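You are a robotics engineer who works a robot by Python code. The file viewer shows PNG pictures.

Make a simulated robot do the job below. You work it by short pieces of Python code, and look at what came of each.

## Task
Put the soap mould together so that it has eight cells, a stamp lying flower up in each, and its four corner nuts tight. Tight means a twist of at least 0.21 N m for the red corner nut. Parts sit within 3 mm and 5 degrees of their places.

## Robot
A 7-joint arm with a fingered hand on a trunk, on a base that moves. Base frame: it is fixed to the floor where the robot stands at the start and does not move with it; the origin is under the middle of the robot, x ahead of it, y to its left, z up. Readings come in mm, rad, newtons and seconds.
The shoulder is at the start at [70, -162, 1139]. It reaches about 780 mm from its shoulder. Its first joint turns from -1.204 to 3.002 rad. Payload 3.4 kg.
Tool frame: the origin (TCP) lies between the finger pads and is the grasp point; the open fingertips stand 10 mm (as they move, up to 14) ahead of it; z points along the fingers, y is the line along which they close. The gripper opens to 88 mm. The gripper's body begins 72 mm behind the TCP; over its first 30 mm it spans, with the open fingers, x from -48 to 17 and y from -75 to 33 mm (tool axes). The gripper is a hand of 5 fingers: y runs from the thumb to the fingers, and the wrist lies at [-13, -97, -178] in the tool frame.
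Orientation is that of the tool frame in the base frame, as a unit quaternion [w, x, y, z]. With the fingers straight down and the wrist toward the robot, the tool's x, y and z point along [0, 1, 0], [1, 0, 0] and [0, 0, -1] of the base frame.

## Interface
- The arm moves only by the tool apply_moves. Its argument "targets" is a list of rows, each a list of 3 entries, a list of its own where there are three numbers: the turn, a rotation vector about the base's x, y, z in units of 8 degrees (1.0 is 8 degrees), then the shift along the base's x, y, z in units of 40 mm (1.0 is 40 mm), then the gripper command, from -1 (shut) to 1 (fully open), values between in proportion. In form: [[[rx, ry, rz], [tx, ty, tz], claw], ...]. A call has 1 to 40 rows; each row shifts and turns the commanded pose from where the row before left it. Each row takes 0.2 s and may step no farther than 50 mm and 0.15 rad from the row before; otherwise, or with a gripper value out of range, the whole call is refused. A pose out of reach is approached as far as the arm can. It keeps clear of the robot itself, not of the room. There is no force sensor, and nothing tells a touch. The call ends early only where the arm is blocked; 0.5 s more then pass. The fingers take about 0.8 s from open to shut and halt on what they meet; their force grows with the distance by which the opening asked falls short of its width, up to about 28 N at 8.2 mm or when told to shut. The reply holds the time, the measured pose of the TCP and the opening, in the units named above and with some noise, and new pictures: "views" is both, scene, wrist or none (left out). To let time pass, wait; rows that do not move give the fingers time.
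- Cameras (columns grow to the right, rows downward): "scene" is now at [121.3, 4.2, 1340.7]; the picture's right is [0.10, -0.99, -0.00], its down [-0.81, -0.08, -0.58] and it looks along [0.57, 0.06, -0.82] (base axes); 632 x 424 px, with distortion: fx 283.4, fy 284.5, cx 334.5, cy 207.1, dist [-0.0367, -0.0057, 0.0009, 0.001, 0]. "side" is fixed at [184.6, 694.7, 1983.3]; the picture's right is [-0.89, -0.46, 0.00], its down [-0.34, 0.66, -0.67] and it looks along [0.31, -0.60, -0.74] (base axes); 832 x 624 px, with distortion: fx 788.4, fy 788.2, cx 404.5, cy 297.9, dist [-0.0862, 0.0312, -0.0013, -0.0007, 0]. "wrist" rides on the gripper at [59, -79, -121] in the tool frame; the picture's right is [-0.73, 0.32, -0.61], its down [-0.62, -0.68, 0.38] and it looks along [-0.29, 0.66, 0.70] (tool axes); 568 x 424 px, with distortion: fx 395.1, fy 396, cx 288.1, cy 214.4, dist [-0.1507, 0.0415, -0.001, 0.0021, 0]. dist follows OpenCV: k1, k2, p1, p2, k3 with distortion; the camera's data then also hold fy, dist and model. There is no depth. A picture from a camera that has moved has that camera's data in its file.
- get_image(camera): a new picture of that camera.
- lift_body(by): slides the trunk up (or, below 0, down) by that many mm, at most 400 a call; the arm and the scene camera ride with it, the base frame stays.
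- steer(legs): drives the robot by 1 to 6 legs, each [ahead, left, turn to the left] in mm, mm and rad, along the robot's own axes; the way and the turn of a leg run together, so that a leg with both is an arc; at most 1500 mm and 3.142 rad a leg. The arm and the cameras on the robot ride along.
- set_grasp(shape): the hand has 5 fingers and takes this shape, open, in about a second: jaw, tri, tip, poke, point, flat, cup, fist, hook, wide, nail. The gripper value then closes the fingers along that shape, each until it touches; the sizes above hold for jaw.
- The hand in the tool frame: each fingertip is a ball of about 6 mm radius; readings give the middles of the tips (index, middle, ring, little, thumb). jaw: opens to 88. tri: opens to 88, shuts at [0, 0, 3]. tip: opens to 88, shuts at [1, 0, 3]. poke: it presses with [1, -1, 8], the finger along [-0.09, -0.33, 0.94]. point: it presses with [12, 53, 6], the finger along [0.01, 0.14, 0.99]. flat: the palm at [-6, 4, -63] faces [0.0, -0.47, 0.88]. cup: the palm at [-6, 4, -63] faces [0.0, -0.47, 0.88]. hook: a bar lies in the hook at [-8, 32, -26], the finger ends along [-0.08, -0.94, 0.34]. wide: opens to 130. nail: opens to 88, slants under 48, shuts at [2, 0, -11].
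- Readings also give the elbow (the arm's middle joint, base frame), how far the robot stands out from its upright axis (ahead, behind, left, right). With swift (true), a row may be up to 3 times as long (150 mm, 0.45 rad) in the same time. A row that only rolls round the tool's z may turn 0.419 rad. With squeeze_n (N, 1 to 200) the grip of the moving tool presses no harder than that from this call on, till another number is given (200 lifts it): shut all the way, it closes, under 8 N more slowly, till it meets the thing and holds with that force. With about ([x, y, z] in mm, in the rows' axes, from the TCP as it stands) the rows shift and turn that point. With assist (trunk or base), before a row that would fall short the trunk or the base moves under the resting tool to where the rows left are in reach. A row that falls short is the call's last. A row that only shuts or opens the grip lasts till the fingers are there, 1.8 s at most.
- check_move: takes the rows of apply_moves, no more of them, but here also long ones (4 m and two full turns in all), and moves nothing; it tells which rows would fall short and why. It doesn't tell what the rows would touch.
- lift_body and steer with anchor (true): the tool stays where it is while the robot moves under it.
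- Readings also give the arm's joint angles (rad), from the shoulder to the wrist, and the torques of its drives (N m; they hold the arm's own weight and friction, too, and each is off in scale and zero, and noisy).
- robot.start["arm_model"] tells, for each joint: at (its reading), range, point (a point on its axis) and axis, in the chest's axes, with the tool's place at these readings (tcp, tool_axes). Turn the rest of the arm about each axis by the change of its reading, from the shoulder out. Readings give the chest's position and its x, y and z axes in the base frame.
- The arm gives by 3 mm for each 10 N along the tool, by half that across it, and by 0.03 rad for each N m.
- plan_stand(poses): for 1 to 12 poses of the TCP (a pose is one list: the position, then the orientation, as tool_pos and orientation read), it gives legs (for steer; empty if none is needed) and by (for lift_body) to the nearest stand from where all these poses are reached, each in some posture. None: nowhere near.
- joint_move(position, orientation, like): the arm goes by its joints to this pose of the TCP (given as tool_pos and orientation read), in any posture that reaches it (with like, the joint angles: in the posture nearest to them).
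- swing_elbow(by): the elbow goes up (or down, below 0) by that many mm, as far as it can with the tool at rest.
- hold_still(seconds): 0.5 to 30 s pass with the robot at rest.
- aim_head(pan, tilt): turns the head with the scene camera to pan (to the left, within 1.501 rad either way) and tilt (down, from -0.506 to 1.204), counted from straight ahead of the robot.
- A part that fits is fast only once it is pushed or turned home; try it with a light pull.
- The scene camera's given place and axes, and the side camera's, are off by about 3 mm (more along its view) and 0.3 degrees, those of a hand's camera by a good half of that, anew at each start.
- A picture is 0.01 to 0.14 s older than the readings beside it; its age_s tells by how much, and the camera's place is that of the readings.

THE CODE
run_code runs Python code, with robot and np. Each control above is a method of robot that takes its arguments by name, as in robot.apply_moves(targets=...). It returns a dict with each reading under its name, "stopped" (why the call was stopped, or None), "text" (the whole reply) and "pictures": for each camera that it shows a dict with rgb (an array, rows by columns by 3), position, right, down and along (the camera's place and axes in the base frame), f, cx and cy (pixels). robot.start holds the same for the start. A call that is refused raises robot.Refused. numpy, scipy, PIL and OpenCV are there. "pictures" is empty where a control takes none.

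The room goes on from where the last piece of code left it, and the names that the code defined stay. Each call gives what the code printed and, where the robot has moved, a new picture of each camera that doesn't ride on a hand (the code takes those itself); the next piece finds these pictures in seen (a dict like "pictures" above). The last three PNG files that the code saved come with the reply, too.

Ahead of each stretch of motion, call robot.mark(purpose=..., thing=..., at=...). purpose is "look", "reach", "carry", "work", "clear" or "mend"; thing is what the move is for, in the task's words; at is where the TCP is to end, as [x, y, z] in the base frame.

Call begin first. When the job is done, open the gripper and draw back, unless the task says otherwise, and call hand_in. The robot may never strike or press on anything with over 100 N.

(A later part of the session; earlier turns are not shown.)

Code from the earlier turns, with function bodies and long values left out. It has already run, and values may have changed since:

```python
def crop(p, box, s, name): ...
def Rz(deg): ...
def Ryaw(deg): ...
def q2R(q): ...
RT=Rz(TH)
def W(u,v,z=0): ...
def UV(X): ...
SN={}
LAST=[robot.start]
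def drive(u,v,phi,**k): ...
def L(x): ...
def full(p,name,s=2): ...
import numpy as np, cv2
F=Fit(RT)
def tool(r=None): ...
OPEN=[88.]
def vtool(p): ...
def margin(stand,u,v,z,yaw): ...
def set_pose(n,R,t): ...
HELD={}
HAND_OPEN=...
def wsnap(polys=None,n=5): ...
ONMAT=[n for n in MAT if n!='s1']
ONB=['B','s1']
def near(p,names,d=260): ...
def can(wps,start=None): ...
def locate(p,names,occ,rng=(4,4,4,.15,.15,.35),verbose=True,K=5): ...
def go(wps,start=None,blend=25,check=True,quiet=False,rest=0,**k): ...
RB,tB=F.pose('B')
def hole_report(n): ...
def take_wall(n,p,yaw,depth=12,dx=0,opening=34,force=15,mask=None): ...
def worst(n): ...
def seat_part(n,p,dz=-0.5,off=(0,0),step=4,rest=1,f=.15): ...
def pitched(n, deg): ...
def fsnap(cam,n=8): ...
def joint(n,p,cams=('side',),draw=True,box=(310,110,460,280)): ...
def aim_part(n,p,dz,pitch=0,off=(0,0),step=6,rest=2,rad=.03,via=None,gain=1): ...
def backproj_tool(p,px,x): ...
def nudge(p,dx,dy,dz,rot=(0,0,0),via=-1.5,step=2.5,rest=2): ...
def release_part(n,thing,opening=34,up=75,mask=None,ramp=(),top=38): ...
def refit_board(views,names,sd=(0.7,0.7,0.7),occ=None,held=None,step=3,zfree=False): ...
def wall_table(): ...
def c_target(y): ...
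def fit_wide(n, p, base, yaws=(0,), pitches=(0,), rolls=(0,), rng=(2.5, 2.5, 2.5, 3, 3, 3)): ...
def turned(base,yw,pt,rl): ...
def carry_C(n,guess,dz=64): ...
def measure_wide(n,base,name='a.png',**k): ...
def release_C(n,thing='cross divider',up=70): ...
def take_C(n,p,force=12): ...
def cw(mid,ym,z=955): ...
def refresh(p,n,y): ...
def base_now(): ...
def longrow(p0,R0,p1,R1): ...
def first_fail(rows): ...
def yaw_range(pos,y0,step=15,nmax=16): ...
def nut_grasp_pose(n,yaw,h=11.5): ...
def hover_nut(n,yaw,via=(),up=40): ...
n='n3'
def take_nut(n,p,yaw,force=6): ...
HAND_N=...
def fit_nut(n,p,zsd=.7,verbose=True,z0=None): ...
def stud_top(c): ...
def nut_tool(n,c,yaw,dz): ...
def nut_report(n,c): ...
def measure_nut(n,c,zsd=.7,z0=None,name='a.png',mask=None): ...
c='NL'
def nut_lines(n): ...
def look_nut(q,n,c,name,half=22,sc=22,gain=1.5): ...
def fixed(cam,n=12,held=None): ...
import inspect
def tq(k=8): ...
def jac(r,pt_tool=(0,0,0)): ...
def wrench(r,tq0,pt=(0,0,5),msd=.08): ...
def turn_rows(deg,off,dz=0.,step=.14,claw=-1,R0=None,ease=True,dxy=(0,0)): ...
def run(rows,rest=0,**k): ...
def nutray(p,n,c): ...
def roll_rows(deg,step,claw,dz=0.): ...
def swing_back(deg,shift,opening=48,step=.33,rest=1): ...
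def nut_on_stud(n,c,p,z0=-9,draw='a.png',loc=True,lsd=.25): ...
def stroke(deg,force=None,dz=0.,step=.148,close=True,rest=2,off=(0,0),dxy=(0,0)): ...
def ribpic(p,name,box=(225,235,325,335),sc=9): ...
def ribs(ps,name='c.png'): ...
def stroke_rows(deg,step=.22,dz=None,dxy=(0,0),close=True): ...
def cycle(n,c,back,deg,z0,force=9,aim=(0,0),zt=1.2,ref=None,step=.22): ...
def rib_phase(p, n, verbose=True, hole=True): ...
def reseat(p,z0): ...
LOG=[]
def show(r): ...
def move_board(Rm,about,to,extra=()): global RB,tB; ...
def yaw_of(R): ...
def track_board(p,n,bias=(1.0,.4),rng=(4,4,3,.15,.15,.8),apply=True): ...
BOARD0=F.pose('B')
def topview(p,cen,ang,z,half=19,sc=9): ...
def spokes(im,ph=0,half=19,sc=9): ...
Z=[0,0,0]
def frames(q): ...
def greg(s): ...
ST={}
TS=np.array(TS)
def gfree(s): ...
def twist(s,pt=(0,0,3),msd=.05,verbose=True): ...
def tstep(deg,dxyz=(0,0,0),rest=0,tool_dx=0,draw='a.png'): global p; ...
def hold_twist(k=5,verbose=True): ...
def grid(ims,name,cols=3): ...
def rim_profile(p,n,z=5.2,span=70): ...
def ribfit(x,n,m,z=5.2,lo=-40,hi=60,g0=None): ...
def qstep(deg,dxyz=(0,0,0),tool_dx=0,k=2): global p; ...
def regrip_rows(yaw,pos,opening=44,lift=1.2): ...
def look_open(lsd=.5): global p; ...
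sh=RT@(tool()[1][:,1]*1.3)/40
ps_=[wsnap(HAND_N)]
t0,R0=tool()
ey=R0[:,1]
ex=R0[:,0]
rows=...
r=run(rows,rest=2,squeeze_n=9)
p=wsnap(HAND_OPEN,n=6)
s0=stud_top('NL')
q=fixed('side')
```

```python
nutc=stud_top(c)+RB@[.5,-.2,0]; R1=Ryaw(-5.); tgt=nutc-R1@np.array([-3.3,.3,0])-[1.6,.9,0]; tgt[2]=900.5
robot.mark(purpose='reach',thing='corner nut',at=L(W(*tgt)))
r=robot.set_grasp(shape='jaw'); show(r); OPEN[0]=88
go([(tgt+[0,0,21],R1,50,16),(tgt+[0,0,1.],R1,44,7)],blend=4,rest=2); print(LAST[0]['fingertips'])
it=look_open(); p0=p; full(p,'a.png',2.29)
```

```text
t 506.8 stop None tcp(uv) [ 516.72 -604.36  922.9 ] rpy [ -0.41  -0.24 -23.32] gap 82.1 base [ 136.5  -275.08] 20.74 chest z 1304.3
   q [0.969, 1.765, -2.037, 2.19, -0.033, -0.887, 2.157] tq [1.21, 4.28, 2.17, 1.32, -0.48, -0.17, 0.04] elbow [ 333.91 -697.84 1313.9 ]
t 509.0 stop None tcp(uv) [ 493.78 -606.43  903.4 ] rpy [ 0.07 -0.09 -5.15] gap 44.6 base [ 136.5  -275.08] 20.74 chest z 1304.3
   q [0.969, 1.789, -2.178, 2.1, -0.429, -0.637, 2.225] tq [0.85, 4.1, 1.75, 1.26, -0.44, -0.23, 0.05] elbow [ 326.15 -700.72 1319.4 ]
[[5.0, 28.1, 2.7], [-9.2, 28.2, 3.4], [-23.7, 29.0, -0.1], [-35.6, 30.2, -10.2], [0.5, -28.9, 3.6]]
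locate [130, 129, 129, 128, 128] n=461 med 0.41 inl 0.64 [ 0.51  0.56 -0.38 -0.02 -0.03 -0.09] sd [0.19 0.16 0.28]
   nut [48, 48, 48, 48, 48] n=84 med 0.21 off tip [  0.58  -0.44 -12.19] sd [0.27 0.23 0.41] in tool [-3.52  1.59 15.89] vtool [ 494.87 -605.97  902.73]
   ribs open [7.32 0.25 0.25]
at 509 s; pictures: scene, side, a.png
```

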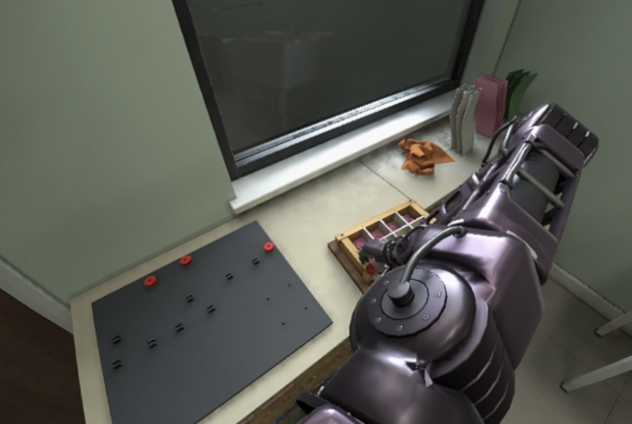

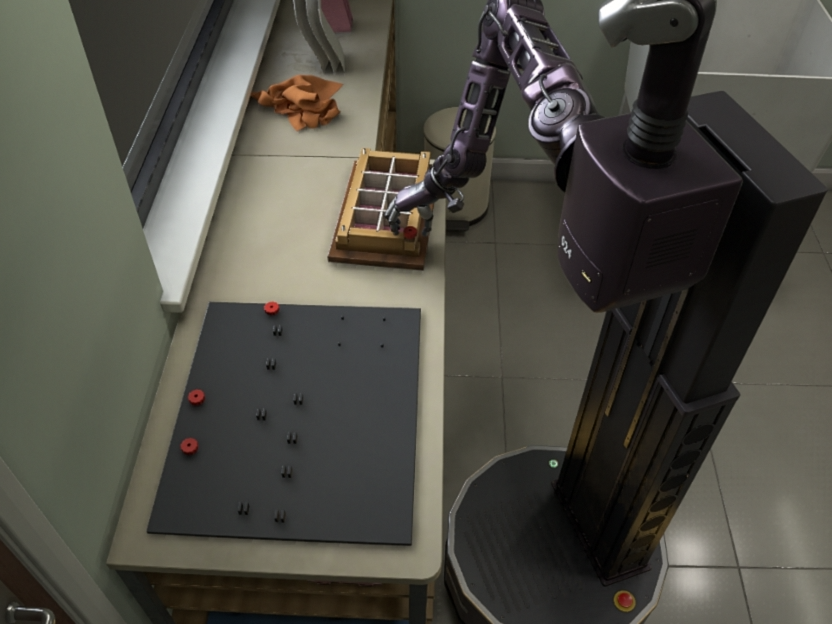

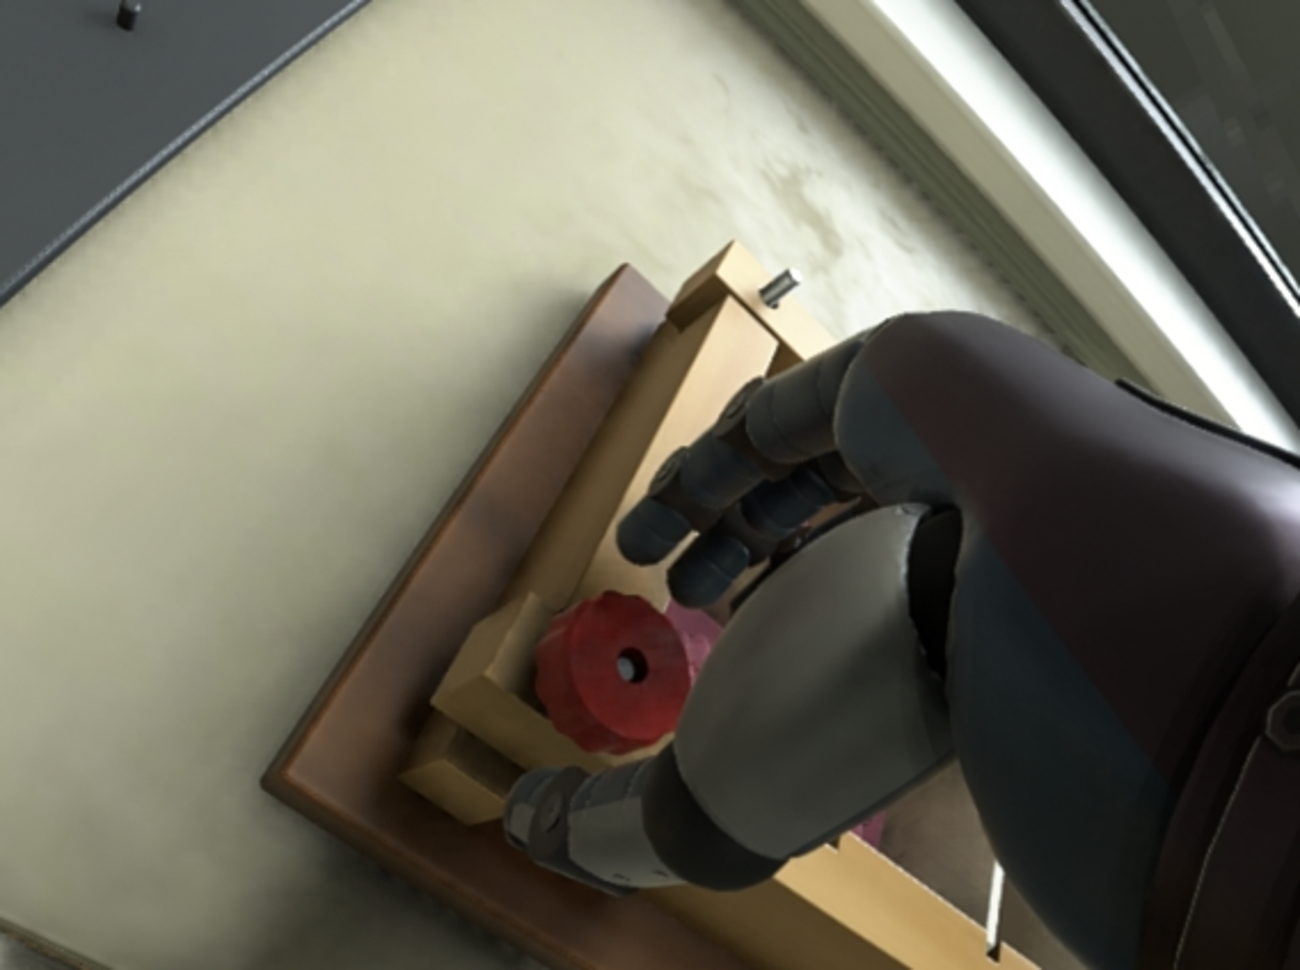

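```python
robot.mark(purpose='work',thing='corner nut',at=L(W(*(tool()[0]+[0,0,-3]))))
sh=RT@(tool()[1][:,1]*.9+tool()[1][:,0]*-.3+[0,0,-3.2])/40
r=run([[Z,(sh*.6).tolist(),41/44-1],[Z,(sh*.4).tolist(),38/44-1],[Z,Z,-1]],rest=2,squeeze_n=22); twist(r); print(r['fingertips'])
p1=wsnap(HAND_N); d,it=nut_on_stud(n,c,p1,z0=-12.4,draw=None,lsd=.5)
assert -5<it[0]<-1.5 and 10.5<it[2]<13.6
r=run([[[0,0,-22/8],Z,-1]],rest=0); twist(r); print(r['fingertips'])
w=hold_twist(2)
p=wsnap(HAND_N); d,it=nut_on_stud(n,c,p,z0=-12.4,lsd=.5); rib_phase(p,n); ribs([p0,p1,p])
```

```text
t 511.3 stop None tcp(uv) [ 495.03 -608.01  899.7 ] rpy [ 0.07 -0.09 -5.15] gap 19.0 base [ 136.5  -275.08] 20.74 chest z 1304.3
   q [0.972, 1.775, -2.187, 2.084, -0.44, -0.637, 2.241] tq [1.06, 4.47, 2.53, 0.81, -0.45, -0.35, 0.01] elbow [ 326.36 -700.05 1315.7 ]
   tips [[5.0, 14.9, 2.9], [-8.9, 15.5, 3.7]] [1.2, -16.0, 1.9] roll room [1.571, -1.571]
   t 511.3 tool F [-0.26  1.43 -0.4 ] M [0.   0.01] TWIST -0.05 +- 0.04 res/sd [ 0.7  0.5 -0.  -0.4  0.   0.3  0. ] thumb [1.2, -16.0, 1.9]
[[5.0, 14.9, 2.9], [-8.9, 15.5, 3.7], [-22.6, 9.7, 0.2], [-36.6, 12.0, -10.2], [1.2, -16.0, 1.9]]
locate [139, 139, 138, 138, 138] n=480 med 0.42 inl 0.65 [ 0.57  0.64 -1.94 -0.06  0.02 -0.01] sd [0.17 0.17 0.26]
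   nut [30, 30, 30, 30, 29] n=58 med 0.34 off tip [  0.29  -0.24 -12.14] sd [0.32 0.25 0.47] in tool [-2.82  0.49 11.59] vtool [ 495.64 -606.52  898.47]
t 512.0 stop None tcp(uv) [ 498.21 -602.87  898.9 ] rpy [  0.24  -0.08 -27.04] gap 17.4 base [ 136.54 -274.99] 20.74 chest z 1305.1
   q [0.981, 1.703, -2.171, 2.169, -0.141, -0.949, 2.344] tq [-0.14, 5.81, 0.47, -0.84, 0.66, -0.93, -0.04] elbow [ 343.56 -693.97 1300.4 ]
   tips [[4.9, 12.9, 3.4], [-8.8, 17.9, 3.7]] [-2.1, -15.6, 2.3] roll room [1.222, -0.873]
   t 512.0 tool F [-4.8   2.06  4.64] M [ 0.03 -0.03] TWIST 0.18 +- 0.05 res/sd [ 1.7  0.4  1.6 -0.   3.7  0.3 -1. ] thumb [-2.1, -15.6, 2.3]
[[4.9, 12.9, 3.4], [-8.8, 17.9, 3.7], [-22.6, 9.7, 0.2], [-36.6, 12.0, -10.2], [-2.1, -15.6, 2.3]]
   t 512.5 tool F [-5.33  2.12  5.35] M [ 0.04 -0.01] TWIST 0.17 +- 0.05 res/sd [ 0.1  1.5  2.2 -0.6  3.2  0.9 -0.8] thumb [-0.4, -14.8, 2.1]
   t 513.0 tool F [-5.29  1.92  4.87] M [ 0.04 -0.01] TWIST 0.22 +- 0.05 res/sd [ 0.4  1.3  2.  -0.5  3.3  0.8 -0.9] thumb [-0.4, -14.8, 2.1]
 mean:   t 513.0 tool F [-5.31  2.02  5.11] M [ 0.04 -0.01] TWIST 0.20 +- 0.05 res/sd [ 0.3  1.4  2.1 -0.5  3.2  0.9 -0.8] thumb [-0.4, -14.8, 2.1]
   tq sd [0.1  0.   0.01 0.07 0.03 0.02 0.03] tips [[4.9, 12.9, 3.4], [-10.8, 18.1, 4.0]] [-0.4, -14.8, 2.1]
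locate [165, 165, 165, 158, 80] n=645 med 0.27 inl 0.82 [ 1.09  2.32 -1.05  0.    0.03 -0.1 ] sd [0.2  0.21 0.2 ]
   nut [23, 23, 23, 23, 23] n=44 med 0.31 off tip [  0.24  -0.04 -12.02] sd [0.21 0.37 0.47] in tool [-7.4   0.84 12.09] vtool [ 498.44 -602.21  899.12]
   ribs: table 9.0  hand 6.0  (yaw -27.0, amp 0.15, rms 0.07, n 47, r 14.9)
at 513 s; pictures: scene, side, a.png, c.png
```

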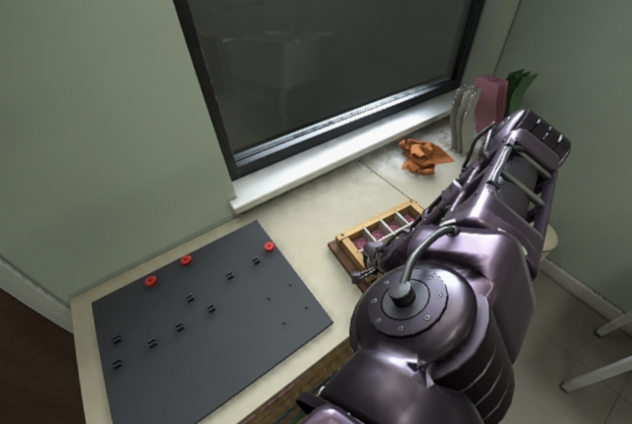

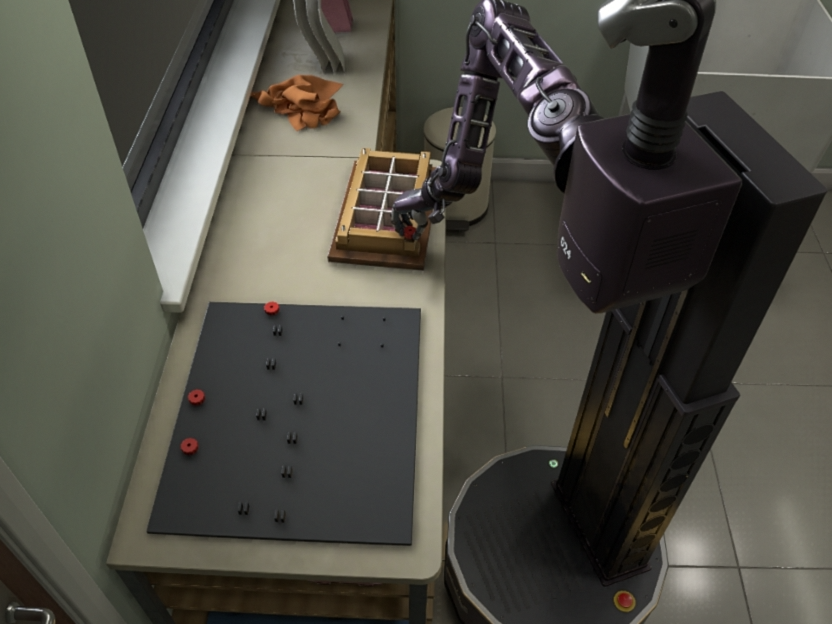

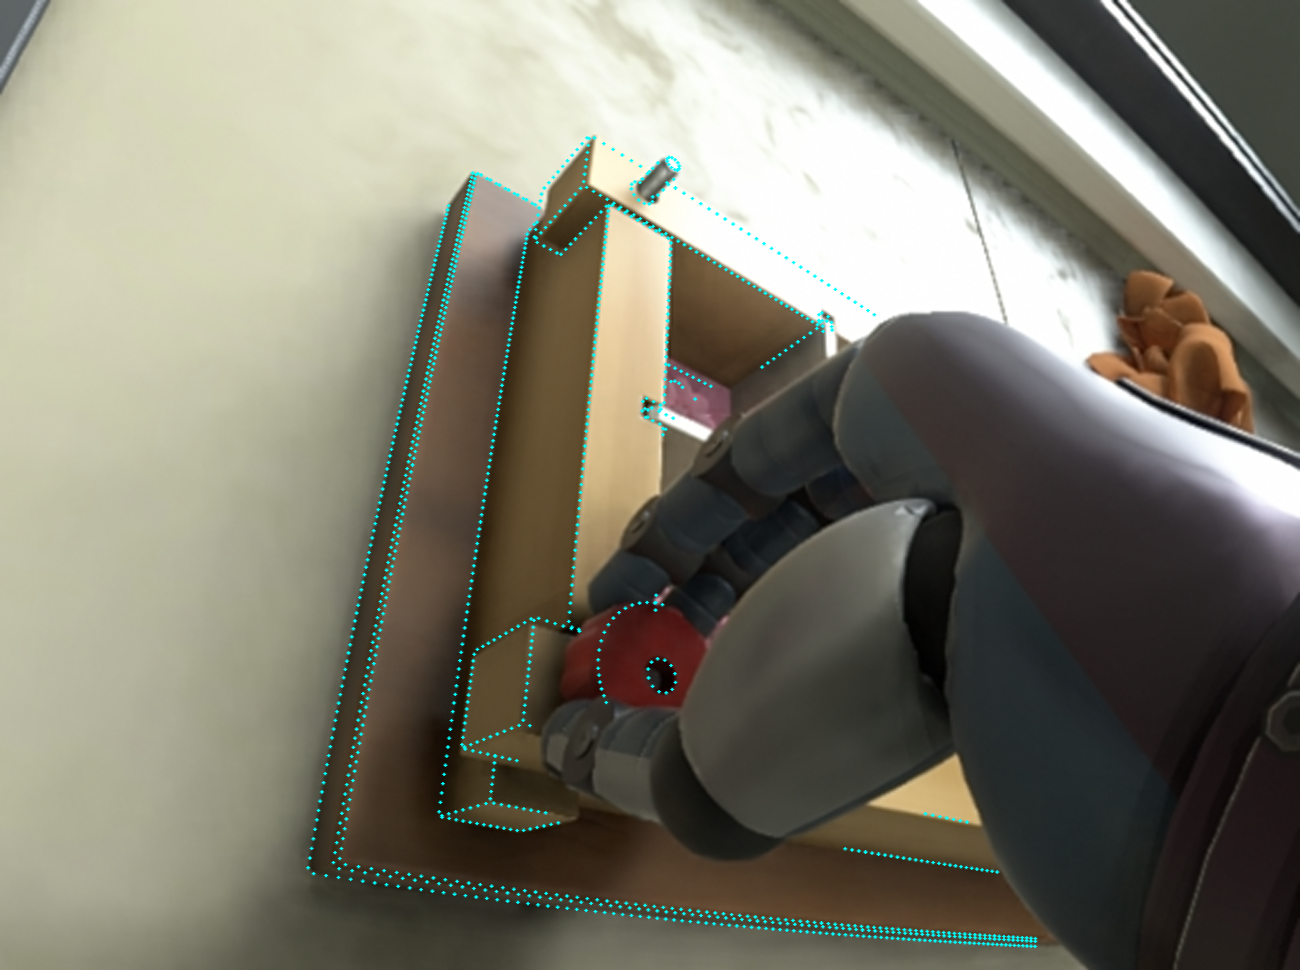

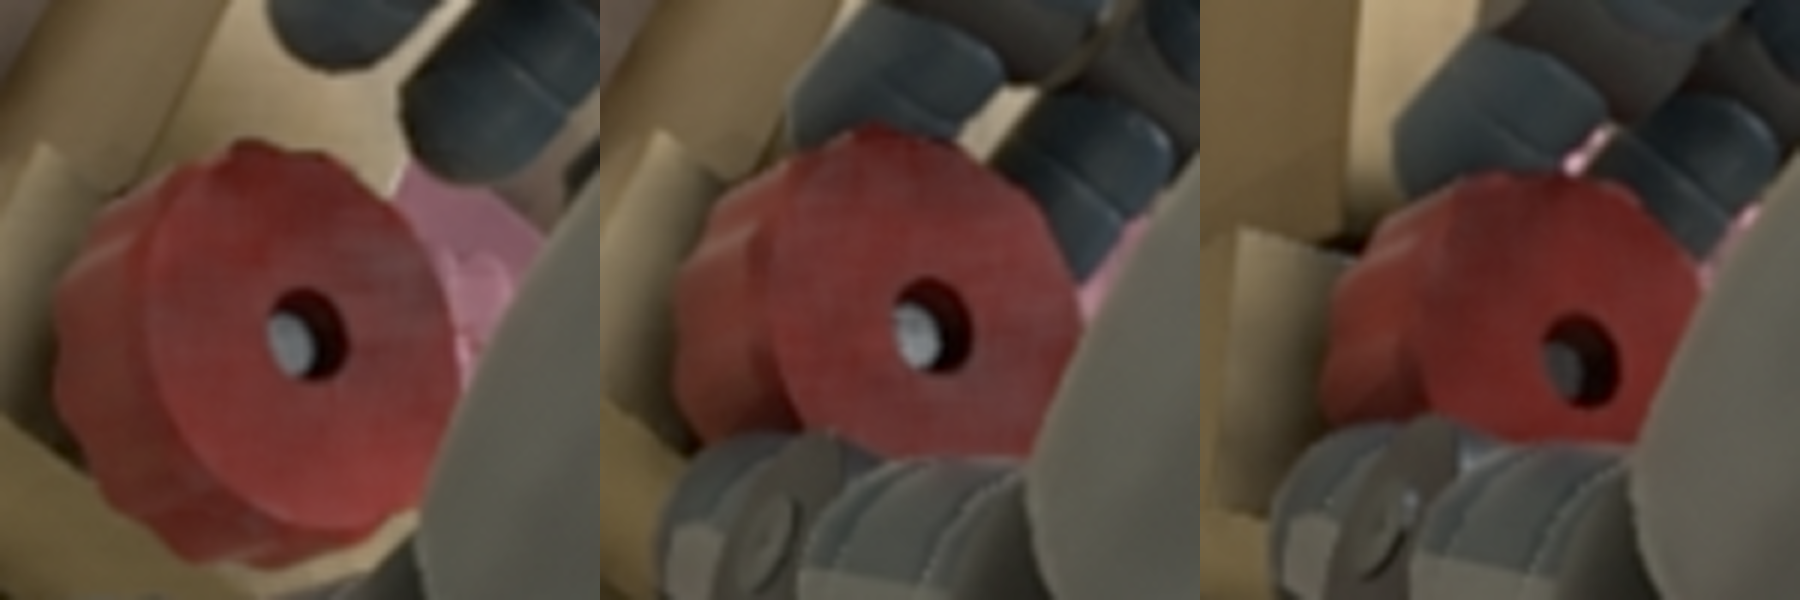

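```python
from scipy.optimize import least_squares
for k_,x in SN.items():
    s=x.get('state')
    if s and 'joint torques' in s: ST[s['time']]=s
for s in LOG: ST[s['time']]=s
TS=np.array(sorted(ST)); YY=np.array([greg(ST[t]) for t in TS]); TT=np.array([ST[t]['joint torques'] for t in TS]); GAP=np.array([ST[t]['finger_gap'] for t in TS])
def jtool(s,pt=(0,0,3)):
    J=jac(s,pt); Rt=RT.T@q2R(s['orientation']); return np.c_[J[:,:3]@Rt,J[:,3:]@Rt]
JJ=np.array([jtool(ST[t]) for t in TS])
PSD=np.zeros((len(TS),6)); PMU=np.zeros((len(TS),6))
for i,t in enumerate(TS):
    if t==471.2: PSD[i]=[15,15,10,.1,.1,.5]
    elif GAP[i]>35: PSD[i]=[.01,.01,.01,.001,.001,.001]
    elif t<381: PSD[i]=[.4,.4,1.,.02,.02,.01]; PMU[i,2]=-.3
    elif t<454: PSD[i]=[5,5,5,.02,.02,.015]; PMU[i,5]=.02*(t>387)
    else: PSD[i]=[6,6,6,.05,.05,.2]; PMU[i,5]=.1
NS=np.array([.3,.3,.14,.2,.08,.045,.026])
def resid(x,full=False):
    g=x[:7]; b=x[7:14]; th=x[14:]; out=[]
    for i in range(len(TS)):
        Jg=JJ[i]*g[:,None]; e=TT[i]-b-g*(YY[i]@th)-Jg@PMU[i]; C=np.diag(NS**2)+(Jg*PSD[i]**2)@Jg.T; out.append(np.linalg.solve(np.linalg.cholesky(C),e))
    return np.r_[np.concatenate(out),(g-1)/.12,(g.mean()-1)/.01,b/.5,th/np.tile([1.5,.15,.15,.15],7)]
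x0=np.r_[np.ones(7),np.zeros(7),np.zeros(28)]
sol=least_squares(resid,x0,loss='soft_l1',f_scale=1.5); GX=sol.x; cov=np.linalg.inv(sol.jac.T@sol.jac)
print('gains',GX[:7],'+-',np.sqrt(np.diag(cov))[:7],'off',GX[7:14],'rms',np.std(sol.fun[:7*len(TS)].reshape(-1,7),0),'hand mass',GX[14+24:])
def twist(s,pt=(0,0,3),msd=.05,verbose=True,nut=None):
    g=GX[:7]; J=jtool(s,pt)*g[:,None]; d=np.array(s['joint torques'])-GX[7:14]-g*(greg(s)@GX[14:])
    A=np.vstack([J/NS[:,None],np.diag([1/20,1/20,1/8,1/msd,1/msd,1/1.])]); w=np.linalg.lstsq(A,np.r_[d/NS,np.zeros(6)],rcond=None)[0]; sd=np.sqrt(np.diag(np.linalg.inv(A.T@A))); res=((d-J@w)/NS).round(1)
    if nut is not None: w[5]-=(nut[0]*w[1]-nut[1]*w[0])/1000
    if verbose: print('   t %.1f F'%s['time'],w[:3].round(1),'M',w[3:5],'TWIST %.2f +- %.2f'%(w[5],sd[5]),'res',res,'gap',s['finger_gap'])
    return w
for t in TS[TS>383]: twist(ST[t])
```

```text
gains [1.04 0.79 0.93 1.25 1.48 0.76 0.95] +- [0.04 0.03 0.03 0.05 0.06 0.03 0.08] off [ 0.09 -0.15  0.1   0.19  0.02  0.06  0.02] rms [1.02 0.88 0.97 0.87 0.92 0.95 0.9 ] hand mass [ 0.71  0.01  0.   -0.01]
   t 383.3 F [-0.2  1.4 -1.1] M [0.   0.02] TWIST -0.01 +- 0.04 res [ 0.9 -0.6 -0.3  0.5 -0.4  0.   0.3] gap 21.5
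   t 384.8 F [-0.5  3.  -0.3] M [-0.    0.02] TWIST -0.02 +- 0.04 res [-1.1 -1.4  0.5 -0.2 -0.1  0.2  0.2] gap 21.5
   t 386.0 F [-1.6  3.3  3.9] M [0.   0.01] TWIST -0.02 +- 0.04 res [-0.1 -0.5  0.1  0.2 -0.2  0.   0.2] gap 20.7
   t 388.7 F [2.8 1.8 3. ] M [-0.03 -0.02] TWIST 0.00 +- 0.04 res [ 1.1 -0.1 -1.7 -1.2  1.7  0.4 -0.9] gap 20.4
   t 394.0 F [-2.1  0.1  1.2] M [-0.    0.01] TWIST -0.03 +- 0.04 res [ 0.1  0.3 -0.5  0.3 -0.4  0.   0.2] gap 20.5
   t 399.3 F [-0.1 -0.1 -1.3] M [ 0.01 -0.  ] TWIST 0.02 +- 0.04 res [ 1.2  1.2 -0.5  0.1  0.  -0.2 -0.1] gap 50.1
   t 405.5 F [-0.7 -4.1 -3. ] M [-0.   -0.01] TWIST 0.03 +- 0.04 res [ 0.7  0.6 -0.4  0.3  0.1 -0.1 -0.1] gap 18.5
   t 409.9 F [-0.3 -2.9 -1. ] M [-0.02  0.02] TWIST 0.02 +- 0.04 res [-0.8 -1.  -0.6  0.5 -0.6 -0.3  0.4] gap 17.9
   t 416.2 F [0.2 0.3 0.6] M [-0.   -0.03] TWIST -0.00 +- 0.04 res [-0.7 -1.3  1.  -0.9  0.7  0.1 -0.3] gap 48.7
   t 424.3 F [-1.7 -3.1 -1.9] M [ 0.02 -0.03] TWIST 0.04 +- 0.04 res [ 1.4  0.7  0.7 -0.8  1.   0.2 -0.6] gap 19.2
   t 429.7 F [0.1 0.1 0.8] M [0.   0.03] TWIST -0.08 +- 0.04 res [-0.8  1.2 -0.2  0.8 -0.7 -0.1  0.3] gap 48.0
   t 437.6 F [ 1.5 -1.   0.9] M [ 0.01 -0.03] TWIST 0.05 +- 0.04 res [ 0.8 -1.1  0.5 -0.8  0.9 -0.1 -0.4] gap 19.0
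   t 443.1 F [0.1 0.  0.3] M [-0.    0.03] TWIST -0.02 +- 0.04 res [-0.7  1.3 -0.4  1.  -0.8 -0.1  0.4] gap 48.7
   t 449.6 F [ 0.4  1.4 -2.6] M [ 0.02 -0.  ] TWIST 0.06 +- 0.04 res [-0.6  0.8  1.   1.1 -1.2 -0.6  0.5] gap 22.3
   t 451.2 F [ 1.   0.4 -2.1] M [ 0.01 -0.02] TWIST 0.02 +- 0.04 res [-1.1  0.6  0.7  1.2 -0.4 -0.7  0.1] gap 21.9
   t 453.3 F [ 0.4 -1.1 -2.9] M [0.01 0.02] TWIST -0.03 +- 0.04 res [-1.3 -0.9  0.7 -0.7  0.9  0.6 -0.2] gap 21.8
   t 456.0 F [ 2.1  1.1 -1.8] M [-0.   -0.02] TWIST 0.06 +- 0.04 res [ 0.4 -1.4  0.3 -0.4  0.6 -0.2 -0.2] gap 21.8
   t 459.0 F [-0.3 -0.7 -1. ] M [-0.01 -0.01] TWIST 0.05 +- 0.04 res [ 2.1  0.2 -1.1  0.4  0.  -0.5 -0.1] gap 43.7
   t 462.2 F [-2.8  0.4 -0.9] M [ 0.01 -0.02] TWIST 0.19 +- 0.04 res [ 0.3 -0.6  0.5  0.   0.6 -0.2 -0.3] gap 16.0
   t 463.7 F [ 1.5 -0.2  0. ] M [-0.    0.01] TWIST 0.12 +- 0.04 res [-0.   0.3 -0.6  0.2 -0.5  0.1  0.2] gap 15.8
   t 465.5 F [ 4.1  0.4 -2. ] M [-0.02  0.02] TWIST 0.08 +- 0.04 res [-1.1 -1.1 -0.4  0.6 -0.7 -0.4  0.4] gap 16.0
   t 468.1 F [0.  0.2 0.9] M [0.   0.03] TWIST -0.02 +- 0.04 res [-0.9  1.4 -0.5  0.8 -0.9  0.3  0.4] gap 49.9
   t 471.2 F [11.1 -1.9  0.5] M [0.01 0.01] TWIST -0.33 +- 0.04 res [-0.3  0.6  0.5 -0.5  0.1  0.7  0. ] gap 44.8
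   t 472.4 F [-0.3 -0.9 -2.1] M [-0.    0.01] TWIST 0.02 +- 0.04 res [ 1.2  0.4 -0.5 -0.2 -0.2  0.2  0.1] gap 44.3
   t 474.3 F [-0.2 -0.2 -0.3] M [ 0. -0.] TWIST -0.02 +- 0.04 res [-0.2  0.   0.3 -0.   0.2  0.1 -0.1] gap 42.7
   t 475.8 F [-0.3  0.8  0.2] M [-0.03  0.01] TWIST 0.02 +- 0.04 res [ 0.2 -0.3 -1.3 -0.1 -1.6 -0.4  0.7] gap 20.6
   t 476.8 F [-1.4 -0.5  0.3] M [ 0.01 -0.02] TWIST 0.12 +- 0.04 res [-1.2 -0.6  1.5  0.3  1.1 -0.2 -0.5] gap 17.7
   t 477.7 F [-0.5  1.5 -0.3] M [-0.    0.03] TWIST 0.09 +- 0.04 res [-1.4  1.2 -0.  -0.3 -0.8  0.6  0.4] gap 16.0
   t 478.4 F [-0.1  1.5  0. ] M [ 0.   -0.02] TWIST 0.29 +- 0.04 res [ 1.3 -1.  -0.1  0.1  0.5 -0.5 -0.3] gap 15.8
   t 479.3 F [1.  2.1 1.3] M [-0.   -0.01] TWIST 0.17 +- 0.04 res [-0.6 -0.6  0.3  0.1  0.1 -0.2 -0. ] gap 15.4
   t 480.1 F [ 2.2  1.  -1.2] M [ 0.   -0.01] TWIST 0.18 +- 0.04 res [ 1.5 -0.4 -0.3 -0.1  0.4 -0.2 -0.2] gap 14.5
   t 480.6 F [ 2.3  0.7 -1.9] M [0.01 0.  ] TWIST 0.11 +- 0.04 res [ 0.4  0.5 -0.  -0.1  0.1  0.2 -0.1] gap 14.4
   t 481.1 F [ 2.4  1.1 -0.8] M [0. 0.] TWIST 0.13 +- 0.04 res [ 0.4  0.1 -0.2 -0.   0.   0.  -0. ] gap 14.4
   t 481.6 F [ 2.6  0.9 -0.9] M [0.01 0.02] TWIST 0.14 +- 0.04 res [ 0.4  1.6 -0.4 -0.1 -0.3  0.6  0.1] gap 14.4
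   t 482.1 F [ 2.5  0.8 -1.3] M [0.01 0.  ] TWIST 0.13 +- 0.04 res [ 0.5  0.5 -0.  -0.1  0.1  0.2 -0.1] gap 14.4
   t 482.7 F [ 2.6  0.7 -1.1] M [-0.  0.] TWIST 0.16 +- 0.04 res [ 0.5  0.1 -0.4  0.  -0.1 -0.   0.1] gap 14.4
   t 484.4 F [-0.1  0.3  0.2] M [0.   0.01] TWIST 0.01 +- 0.04 res [ 0.4  0.9 -0.4 -0.  -0.2  0.3  0.1] gap 42.0
   t 484.9 F [-0.1 -0.1  0.1] M [-0.01  0.02] TWIST 0.03 +- 0.04 res [ 0.3  0.6 -0.9  0.2 -0.7  0.1  0.3] gap 42.0
   t 485.4 F [ 0.1  0.1 -0.1] M [ 0.01 -0.01] TWIST -0.02 +- 0.04 res [-0.4  0.1  0.8 -0.2  0.4  0.1 -0.2] gap 42.0
   t 485.9 F [-0.1  0.  -0.2] M [0. 0.] TWIST -0.01 +- 0.04 res [-0.1  0.1  0.1 -0.   0.   0.  -0. ] gap 42.0
   t 487.8 F [-0.2 -0.  -0.6] M [-0. -0.] TWIST 0.04 +- 0.04 res [ 1.4  0.1 -0.6  0.1  0.1 -0.1 -0.1] gap 42.0
   t 490.6 F [-2.2  2.3 -2. ] M [0.01 0.01] TWIST -0.00 +- 0.04 res [-0.9  0.7  1.  -0.5  0.3  0.8 -0. ] gap 18.6
   t 491.1 F [-1.2  1.8 -2. ] M [-0. -0.] TWIST 0.11 +- 0.04 res [-0.8 -0.3  0.3  0.1 -0.  -0.2  0. ] gap 18.4
   t 491.6 F [-1.4  1.8 -1.5] M [-0.  0.] TWIST 0.07 +- 0.04 res [-0.3 -0.   0.   0.  -0.1 -0.   0.1] gap 18.4
   t 492.1 F [-2.7  3.3 -3.3] M [0.02 0.  ] TWIST 0.08 +- 0.04 res [ 1.1  1.2  0.4 -0.3  0.8  0.7 -0.3] gap 18.4
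   t 492.6 F [-2.3  3.  -3.4] M [0.   0.01] TWIST 0.12 +- 0.04 res [-0.6  0.6  0.1 -0.3 -0.4  0.4  0.2] gap 18.2
   t 493.3 F [-3.   2.8 -2.3] M [ 0.01 -0.03] TWIST 0.25 +- 0.04 res [ 0.9 -1.   0.4  0.4  1.  -0.6 -0.5] gap 18.1
   t 493.8 F [-2.5  2.8 -1.3] M [0.01 0.01] TWIST 0.22 +- 0.04 res [-0.1  1.   0.1 -0.3 -0.1  0.6  0.1] gap 17.3
   t 494.8 F [ 3.3  1.5 -3.5] M [ 0.   -0.02] TWIST 0.17 +- 0.04 res [ 1.5 -1.  -0.1  0.3  0.7 -0.6 -0.4] gap 16.8
   t 495.4 F [ 1.9 -1.6 -1.7] M [ 0. -0.] TWIST 0.18 +- 0.04 res [ 1.1  0.2 -0.3 -0.   0.2  0.  -0.1] gap 16.9
   t 496.9 F [-0.1 -0.1 -0.1] M [-0.  0.] TWIST -0.01 +- 0.04 res [-0.4 -0.  -0.1  0.  -0.2 -0.   0.1] gap 44.3
   t 498.6 F [0.4 1.1 2.7] M [-0.02  0.02] TWIST 0.00 +- 0.04 res [ 0.8  0.5 -1.4 -0.6 -1.6  0.2  0.8] gap 44.3
   t 500.5 F [-2.3  1.4 -0.1] M [0.01 0.02] TWIST 0.03 +- 0.04 res [ 1.2  1.2 -0.4 -0.8 -0.3  0.9  0.2] gap 17.8
   t 501.7 F [-3.8  1.6  0.8] M [ 0.01 -0.01] TWIST 0.08 +- 0.04 res [ 0.  -0.2  0.8  0.1  1.  -0.  -0.5] gap 15.1
   t 502.2 F [-2.9  2.2  1.3] M [0.01 0.03] TWIST 0.10 +- 0.04 res [-0.4  1.6 -0.  -0.8 -0.6  1.   0.4] gap 15.1
   t 503.0 F [-1.5 -5.5 -2.9] M [ 0.01 -0.01] TWIST -0.01 +- 0.04 res [ 0.2  0.4  0.6 -0.   0.6  0.2 -0.3] gap 8.9
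   t 503.6 F [-1.4 -5.9 -2.7] M [-0.02  0.03] TWIST 0.06 +- 0.04 res [-1.2  0.7 -1.  -0.2 -1.7  0.2  0.8] gap 4.6
   t 505.9 F [ 0.1 -0.1  0.2] M [-0.01 -0.  ] TWIST -0.01 +- 0.04 res [-0.4 -0.5 -0.2  0.2 -0.3 -0.3  0.1] gap 43.8
   t 506.8 F [-0.2 -0.1 -0.2] M [-0.01  0.01] TWIST -0.00 +- 0.04 res [ 0.5  0.1 -0.9  0.1 -0.7 -0.1  0.3] gap 82.1
   t 509.0 F [-0.  -0.1 -0.4] M [-0.03 -0.01] TWIST 0.01 +- 0.04 res [ 1.2 -0.8 -1.9  0.3 -1.3 -0.9  0.5] gap 44.6
   t 511.3 F [-0.4  1.1 -1.1] M [ 0.01 -0.01] TWIST -0.02 +- 0.04 res [ 0.1  0.   0.3  0.2  0.5 -0.  -0.3] gap 19.0
   t 512.0 F [-5.7  0.4 -0.1] M [ 0.01 -0.03] TWIST 0.16 +- 0.04 res [ 1.6 -0.7  0.3  0.3  1.1 -0.4 -0.6] gap 17.4
   t 512.5 F [-6.3  0.4  0.4] M [0.01 0.  ] TWIST 0.14 +- 0.04 res [-0.3  0.6  0.6 -0.2  0.4  0.3 -0.2] gap 16.7
   t 513.0 F [-6.2  0.2 -0.2] M [ 0.01 -0.  ] TWIST 0.19 +- 0.04 res [ 0.1  0.3  0.5 -0.1  0.4  0.2 -0.2] gap 16.7
at 513 s; pictures: none, as the robot has not moved
```

```python
r=run([[Z,Z,48/44-1]],rest=2); twist(r)
p=wsnap(HAND_OPEN,n=6); track_board(p,n,bias=(1.2,.7)); nut_on_stud(n,c,p,z0=-12.4,lsd=.5); print(ribfit(p,n,12,lo=-55,hi=55))
print(F.pose('B')[1]-BOARD0[1],F.G['B.a'],stud_top('NL'))
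```

```text
t 514.6 stop None tcp(uv) [ 496.05 -607.49  899.8 ] rpy [  0.08  -0.08 -27.21] gap 47.5 base [ 136.5  -275.08] 20.74 chest z 1304.0
   q [0.979, 1.705, -2.173, 2.169, -0.14, -0.949, 2.342] tq [1.17, 4.02, 1.79, 1.54, -0.42, -0.17, 0.03] elbow [ 343.1  -695.19 1301.6 ]
   tips [[5.2, 30.4, 3.1], [-9.6, 29.8, 2.7]] [-0.6, -30.8, 1.6] roll room [1.222, -0.873]
   t 514.6 F [ 0.1 -0.   0.1] M [-0.  0.] TWIST -0.01 +- 0.04 res [ 0.4 -0.  -0.5 -0.  -0.2 -0.   0.1] gap 47.5
track [166, 166, 166, 165, 165, 157, 89] med 0.25 board moved at the hand [ 1.19 -1.23  1.53] turn 0.20
locate [162, 162, 162, 161, 89] n=672 med 0.27 inl 0.75 [ 1.23  0.48 -1.52  0.12  0.08  0.  ] sd [0.21 0.18 0.2 ]
   nut [30, 30, 30, 30, 30] n=55 med 0.17 off tip [  0.51  -0.15 -12.51] sd [0.19 0.37 0.5 ] in tool [-2.96  1.82 11.48] vtool [ 497.05 -607.08  898.  ]
(np.float64(10.918683829543392), np.float64(0.34276809862924), np.float64(0.16809837254617233))
[-2.33 12.6   0.  ] -5.354977218258142 [ 496.84 -610.32  899.02]
at 515 s; pictures: scene, side, a.png
```

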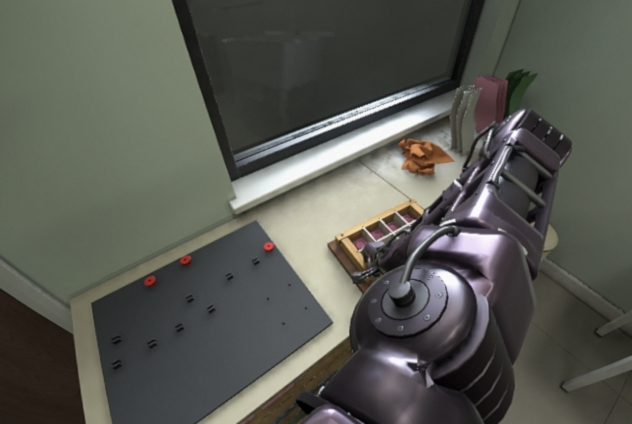

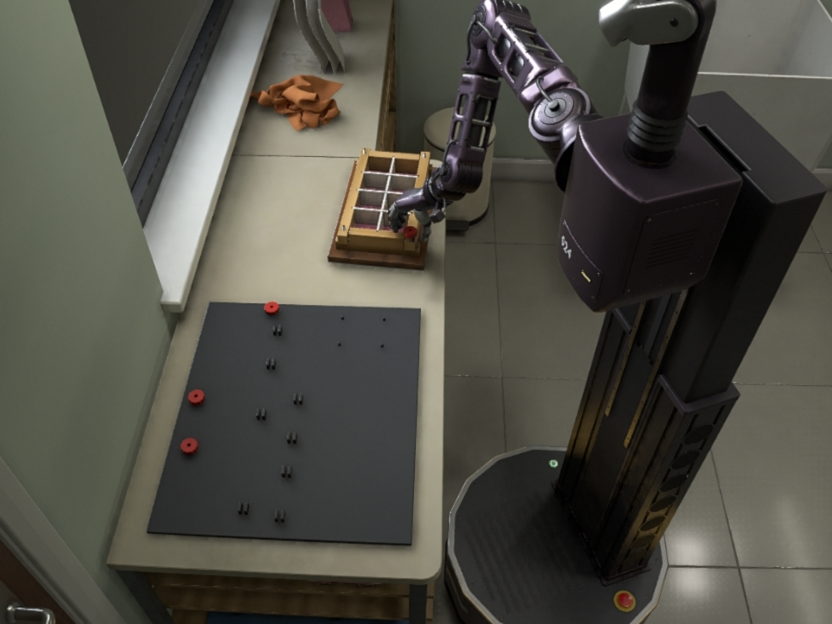

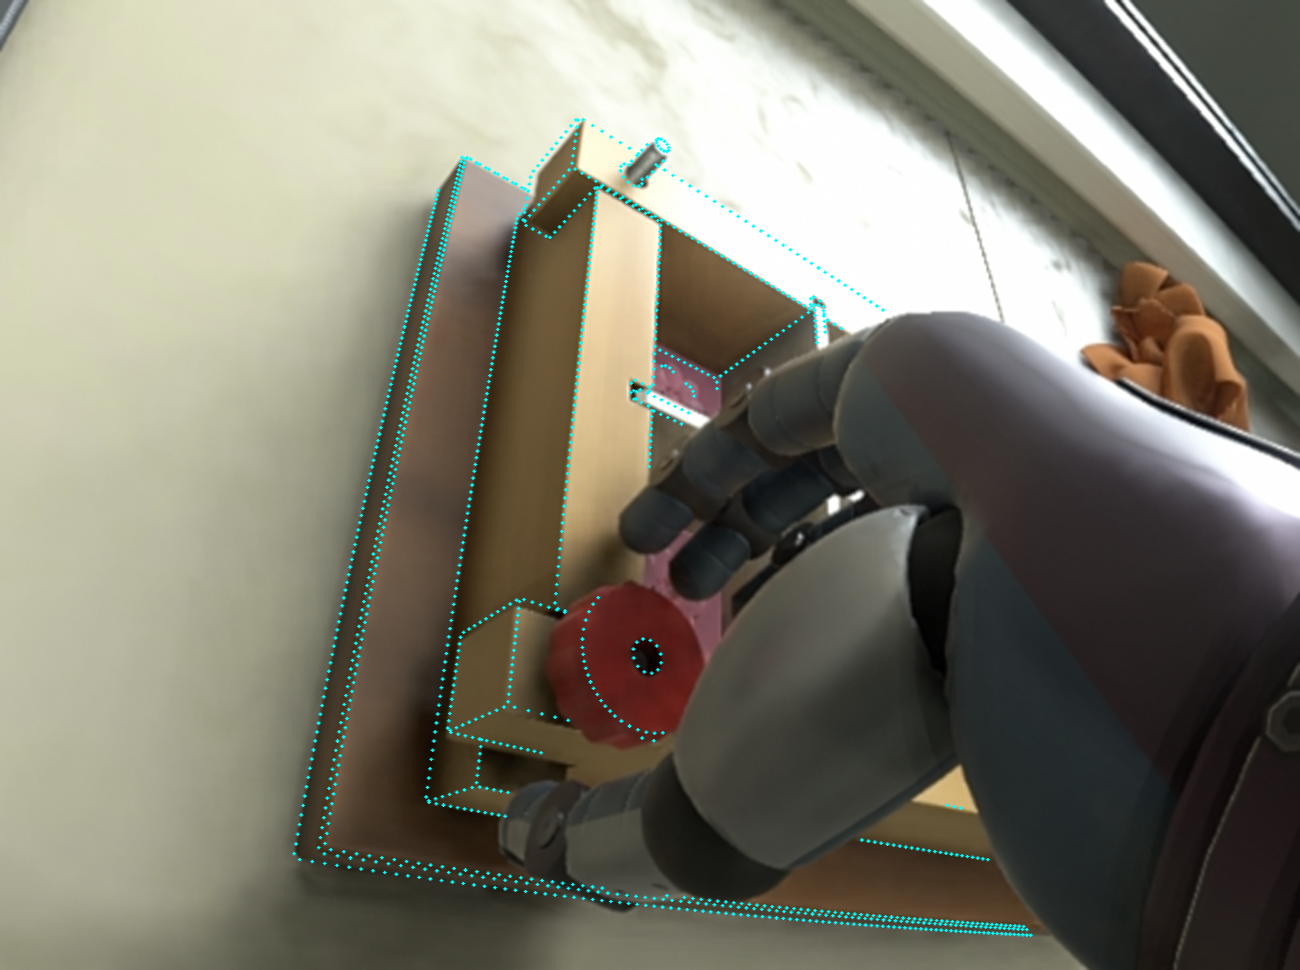

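```python
ONB.append(n); NUTS={'NL':n}; HELD.pop(n,None); set_pose(n,np.eye(3),stud_top('NL')+[0,0,-12.4])
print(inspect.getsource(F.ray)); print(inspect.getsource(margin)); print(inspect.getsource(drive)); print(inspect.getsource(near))
q=fixed('side')
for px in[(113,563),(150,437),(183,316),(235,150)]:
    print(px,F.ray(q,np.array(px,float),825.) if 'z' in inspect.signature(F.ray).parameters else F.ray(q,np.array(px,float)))
print({x:F.pose(x)[1] for x in('n1','n2','n4')}, ONMAT)
```

```text
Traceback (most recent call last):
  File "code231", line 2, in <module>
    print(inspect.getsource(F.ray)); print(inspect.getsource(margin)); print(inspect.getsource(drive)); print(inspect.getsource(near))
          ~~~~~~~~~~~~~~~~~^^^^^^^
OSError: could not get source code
at 515 s; pictures: none, as the robot has not moved
```

```python
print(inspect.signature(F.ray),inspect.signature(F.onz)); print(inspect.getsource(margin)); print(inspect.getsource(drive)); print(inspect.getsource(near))
q=fixed('side')
for px in[(113,563),(150,437),(183,316),(235,150)]: print(px,F.onz(q,np.array(px,float),825.))
for px in[(165,303),(183,303),(150,230)]: print('sill',px,F.onz(q,np.array(px,float),900.))
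print({x:F.pose(x)[1] for x in('n1','n2','n4')}, ONMAT, ONB)
crop(q,(90,200,330,580),3,'a.png') if False else None
im=np.clip(q['img'],0,255).astype(np.uint8)[200:580,90:330]; cv2.imwrite('a.png',cv2.resize(im,None,fx=3,fy=3,interpolation=cv2.INTER_CUBIC)[...,::-1])
```

```text
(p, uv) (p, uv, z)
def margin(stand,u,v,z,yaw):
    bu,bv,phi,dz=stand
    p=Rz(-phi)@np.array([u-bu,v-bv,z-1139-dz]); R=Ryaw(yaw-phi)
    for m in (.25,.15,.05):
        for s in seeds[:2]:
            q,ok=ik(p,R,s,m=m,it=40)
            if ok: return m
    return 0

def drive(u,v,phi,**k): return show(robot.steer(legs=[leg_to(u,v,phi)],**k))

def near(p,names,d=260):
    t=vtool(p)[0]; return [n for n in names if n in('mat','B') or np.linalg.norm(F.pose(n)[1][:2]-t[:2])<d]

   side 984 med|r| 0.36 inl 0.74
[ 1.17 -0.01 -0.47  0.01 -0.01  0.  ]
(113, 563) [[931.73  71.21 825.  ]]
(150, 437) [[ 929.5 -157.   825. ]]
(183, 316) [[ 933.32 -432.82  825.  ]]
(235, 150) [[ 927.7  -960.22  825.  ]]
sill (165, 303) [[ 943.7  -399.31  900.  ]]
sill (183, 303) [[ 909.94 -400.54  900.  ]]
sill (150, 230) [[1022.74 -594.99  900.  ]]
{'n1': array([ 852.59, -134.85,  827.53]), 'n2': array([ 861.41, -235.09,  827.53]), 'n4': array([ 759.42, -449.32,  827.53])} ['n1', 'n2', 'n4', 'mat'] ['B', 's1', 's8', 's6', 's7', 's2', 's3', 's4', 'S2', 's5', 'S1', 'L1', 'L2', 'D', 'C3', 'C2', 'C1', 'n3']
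at 515 s; pictures: a.png
```

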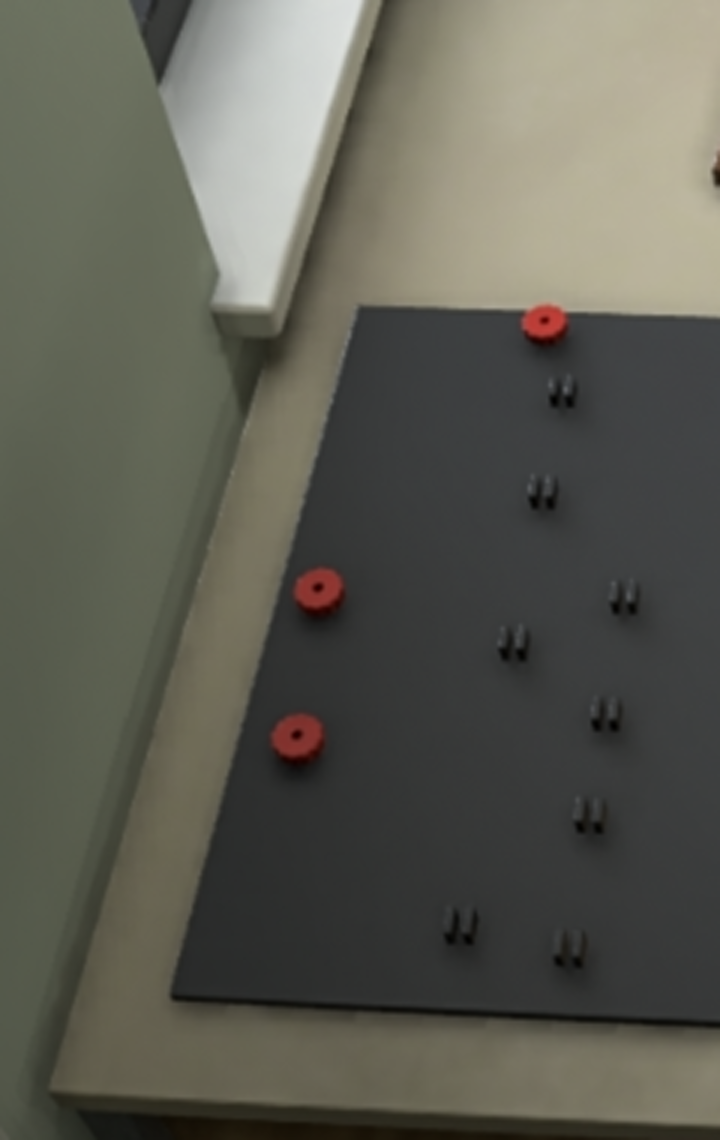

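```python
b_,phi_=base_now(); dz0=LAST[0]['chest position'][2]-1139; print(b_,phi_,dz0, stud_top('FL'))
for dz in(165,120,80,40,0):
    print(dz,'n2',[margin((b_[0],b_[1],phi_,dz),861,-235,839,y) for y in(-10,0,10,20)],'FL',yaw_range(stud_top('FL')+[0,0,1+dz0-dz],-20,step=10,nmax=24))
# other stands, emulated by moving the stud instead of the base
for dv in(-60,-120,-180):
    for dz in(165,80,200):
        print('dv',dv,'dz',dz,'FL',yaw_range(stud_top('FL')+[0,-dv,1+dz0-dz],0,step=12,nmax=26))
```

```text
[ 136.5  -275.08] 20.736623610465863 165.0 [ 632.18 -623.    899.02]
165 n2 [0, 0, 0, 0] FL [-170, 110]
120 n2 [0, 0, 0, 0] FL [-150, 110]
80 n2 [0.25, 0.25, 0.25, 0.25] FL [-140, 110]
40 n2 [0.25, 0.25, 0.25, 0.25] FL [-180, 110]
0 n2 [0.25, 0.25, 0.25, 0.25] FL [-170, 110]
dv -60 dz 165 FL [-156, 144]
dv -60 dz 80 FL [-144, 132]
dv -60 dz 200 FL [-168, 132]
dv -120 dz 165 FL [-120, 192]
dv -120 dz 80 FL [-132, 156]
dv -120 dz 200 FL [-120, 312]
dv -180 dz 165 FL [-96, 216]
dv -180 dz 80 FL [-96, 180]
dv -180 dz 200 FL [-96, 312]
at 515 s; pictures: scene, side
```

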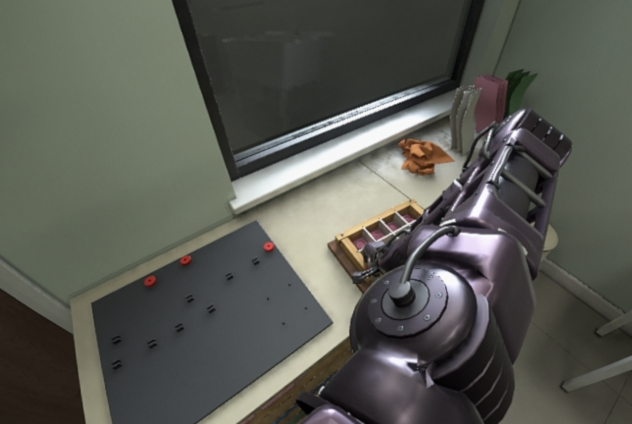

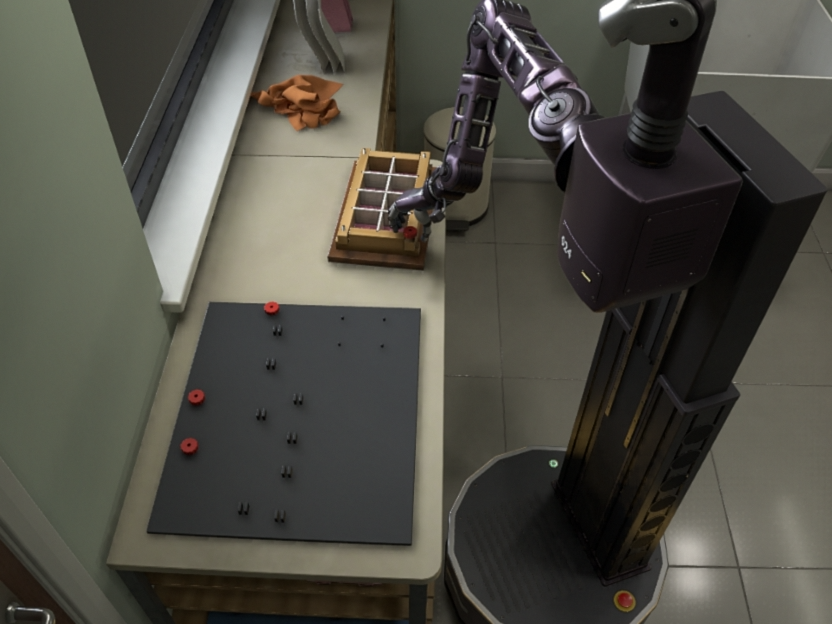

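```python
t0,R0=tool(); robot.mark(purpose='clear',thing='corner nut',at=L(W(*(t0+[10,10,45]))))
go([(t0+[0,0,24],R0,50,12),(t0+[10,10,45],R0,70,20)],blend=6,quiet=True)
show(robot.set_grasp(shape='tri')); OPEN[0]=88
n='n2'; c='FL'; YG=8; tg,Rg=nut_grasp_pose(n,YG,h=12.); robot.mark(purpose='reach',thing='corner nut',at=L(W(*tg)))
wps=[(tg+[-70,-60,160],Ryaw(0),42),(tg+[-6,0,172],Rg,42,30)]; print(can(wps))
go(wps,blend=60)
p=wsnap(HAND_OPEN); nm=near(p,ONMAT,450); locate(p,nm,nm,K=3,rng=(4,4,2,.1,.1,.2)); F.draw(p,nm,'a.png',occ=nm,gain=1.3); print(vtool(p)[0])
```

```text
t 517.1 stop None tcp(uv) [ 505.24 -597.99  944.7 ] rpy [  0.08  -0.08 -27.21] gap 81.8 base [ 136.5  -275.08] 20.74 chest z 1304.0
   q [0.988, 1.826, -2.014, 2.299, 0.033, -0.967, 2.135] tq [0.66, 4.04, 2.3, 1.44, -0.47, -0.09, 0.04] elbow [ 315.28 -702.48 1325.9 ]
every row is in reach
t 521.5 stop None tcp(uv) [ 857.15 -232.89 1011.8 ] rpy [0.3  0.16 7.77] gap 41.3 base [ 136.5  -275.08] 20.74 chest z 1303.7
   q [1.377, 0.517, -1.621, 0.949, 1.023, -0.883, 0.89] tq [14.35, 0.55, 3.36, 0.52, -0.5, 0.2, 0.06] elbow [ 565.8  -420.86 1253.1 ]
locate [51, 51, 51] n=134 med 0.51 inl 0.52 [-0.3  -0.84  0.56 -0.    0.02 -0.02] sd [0.51 0.53 0.46]
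[ 856.37 -232.8  1011.3 ]
at 522 s; pictures: scene, side, a.png
```

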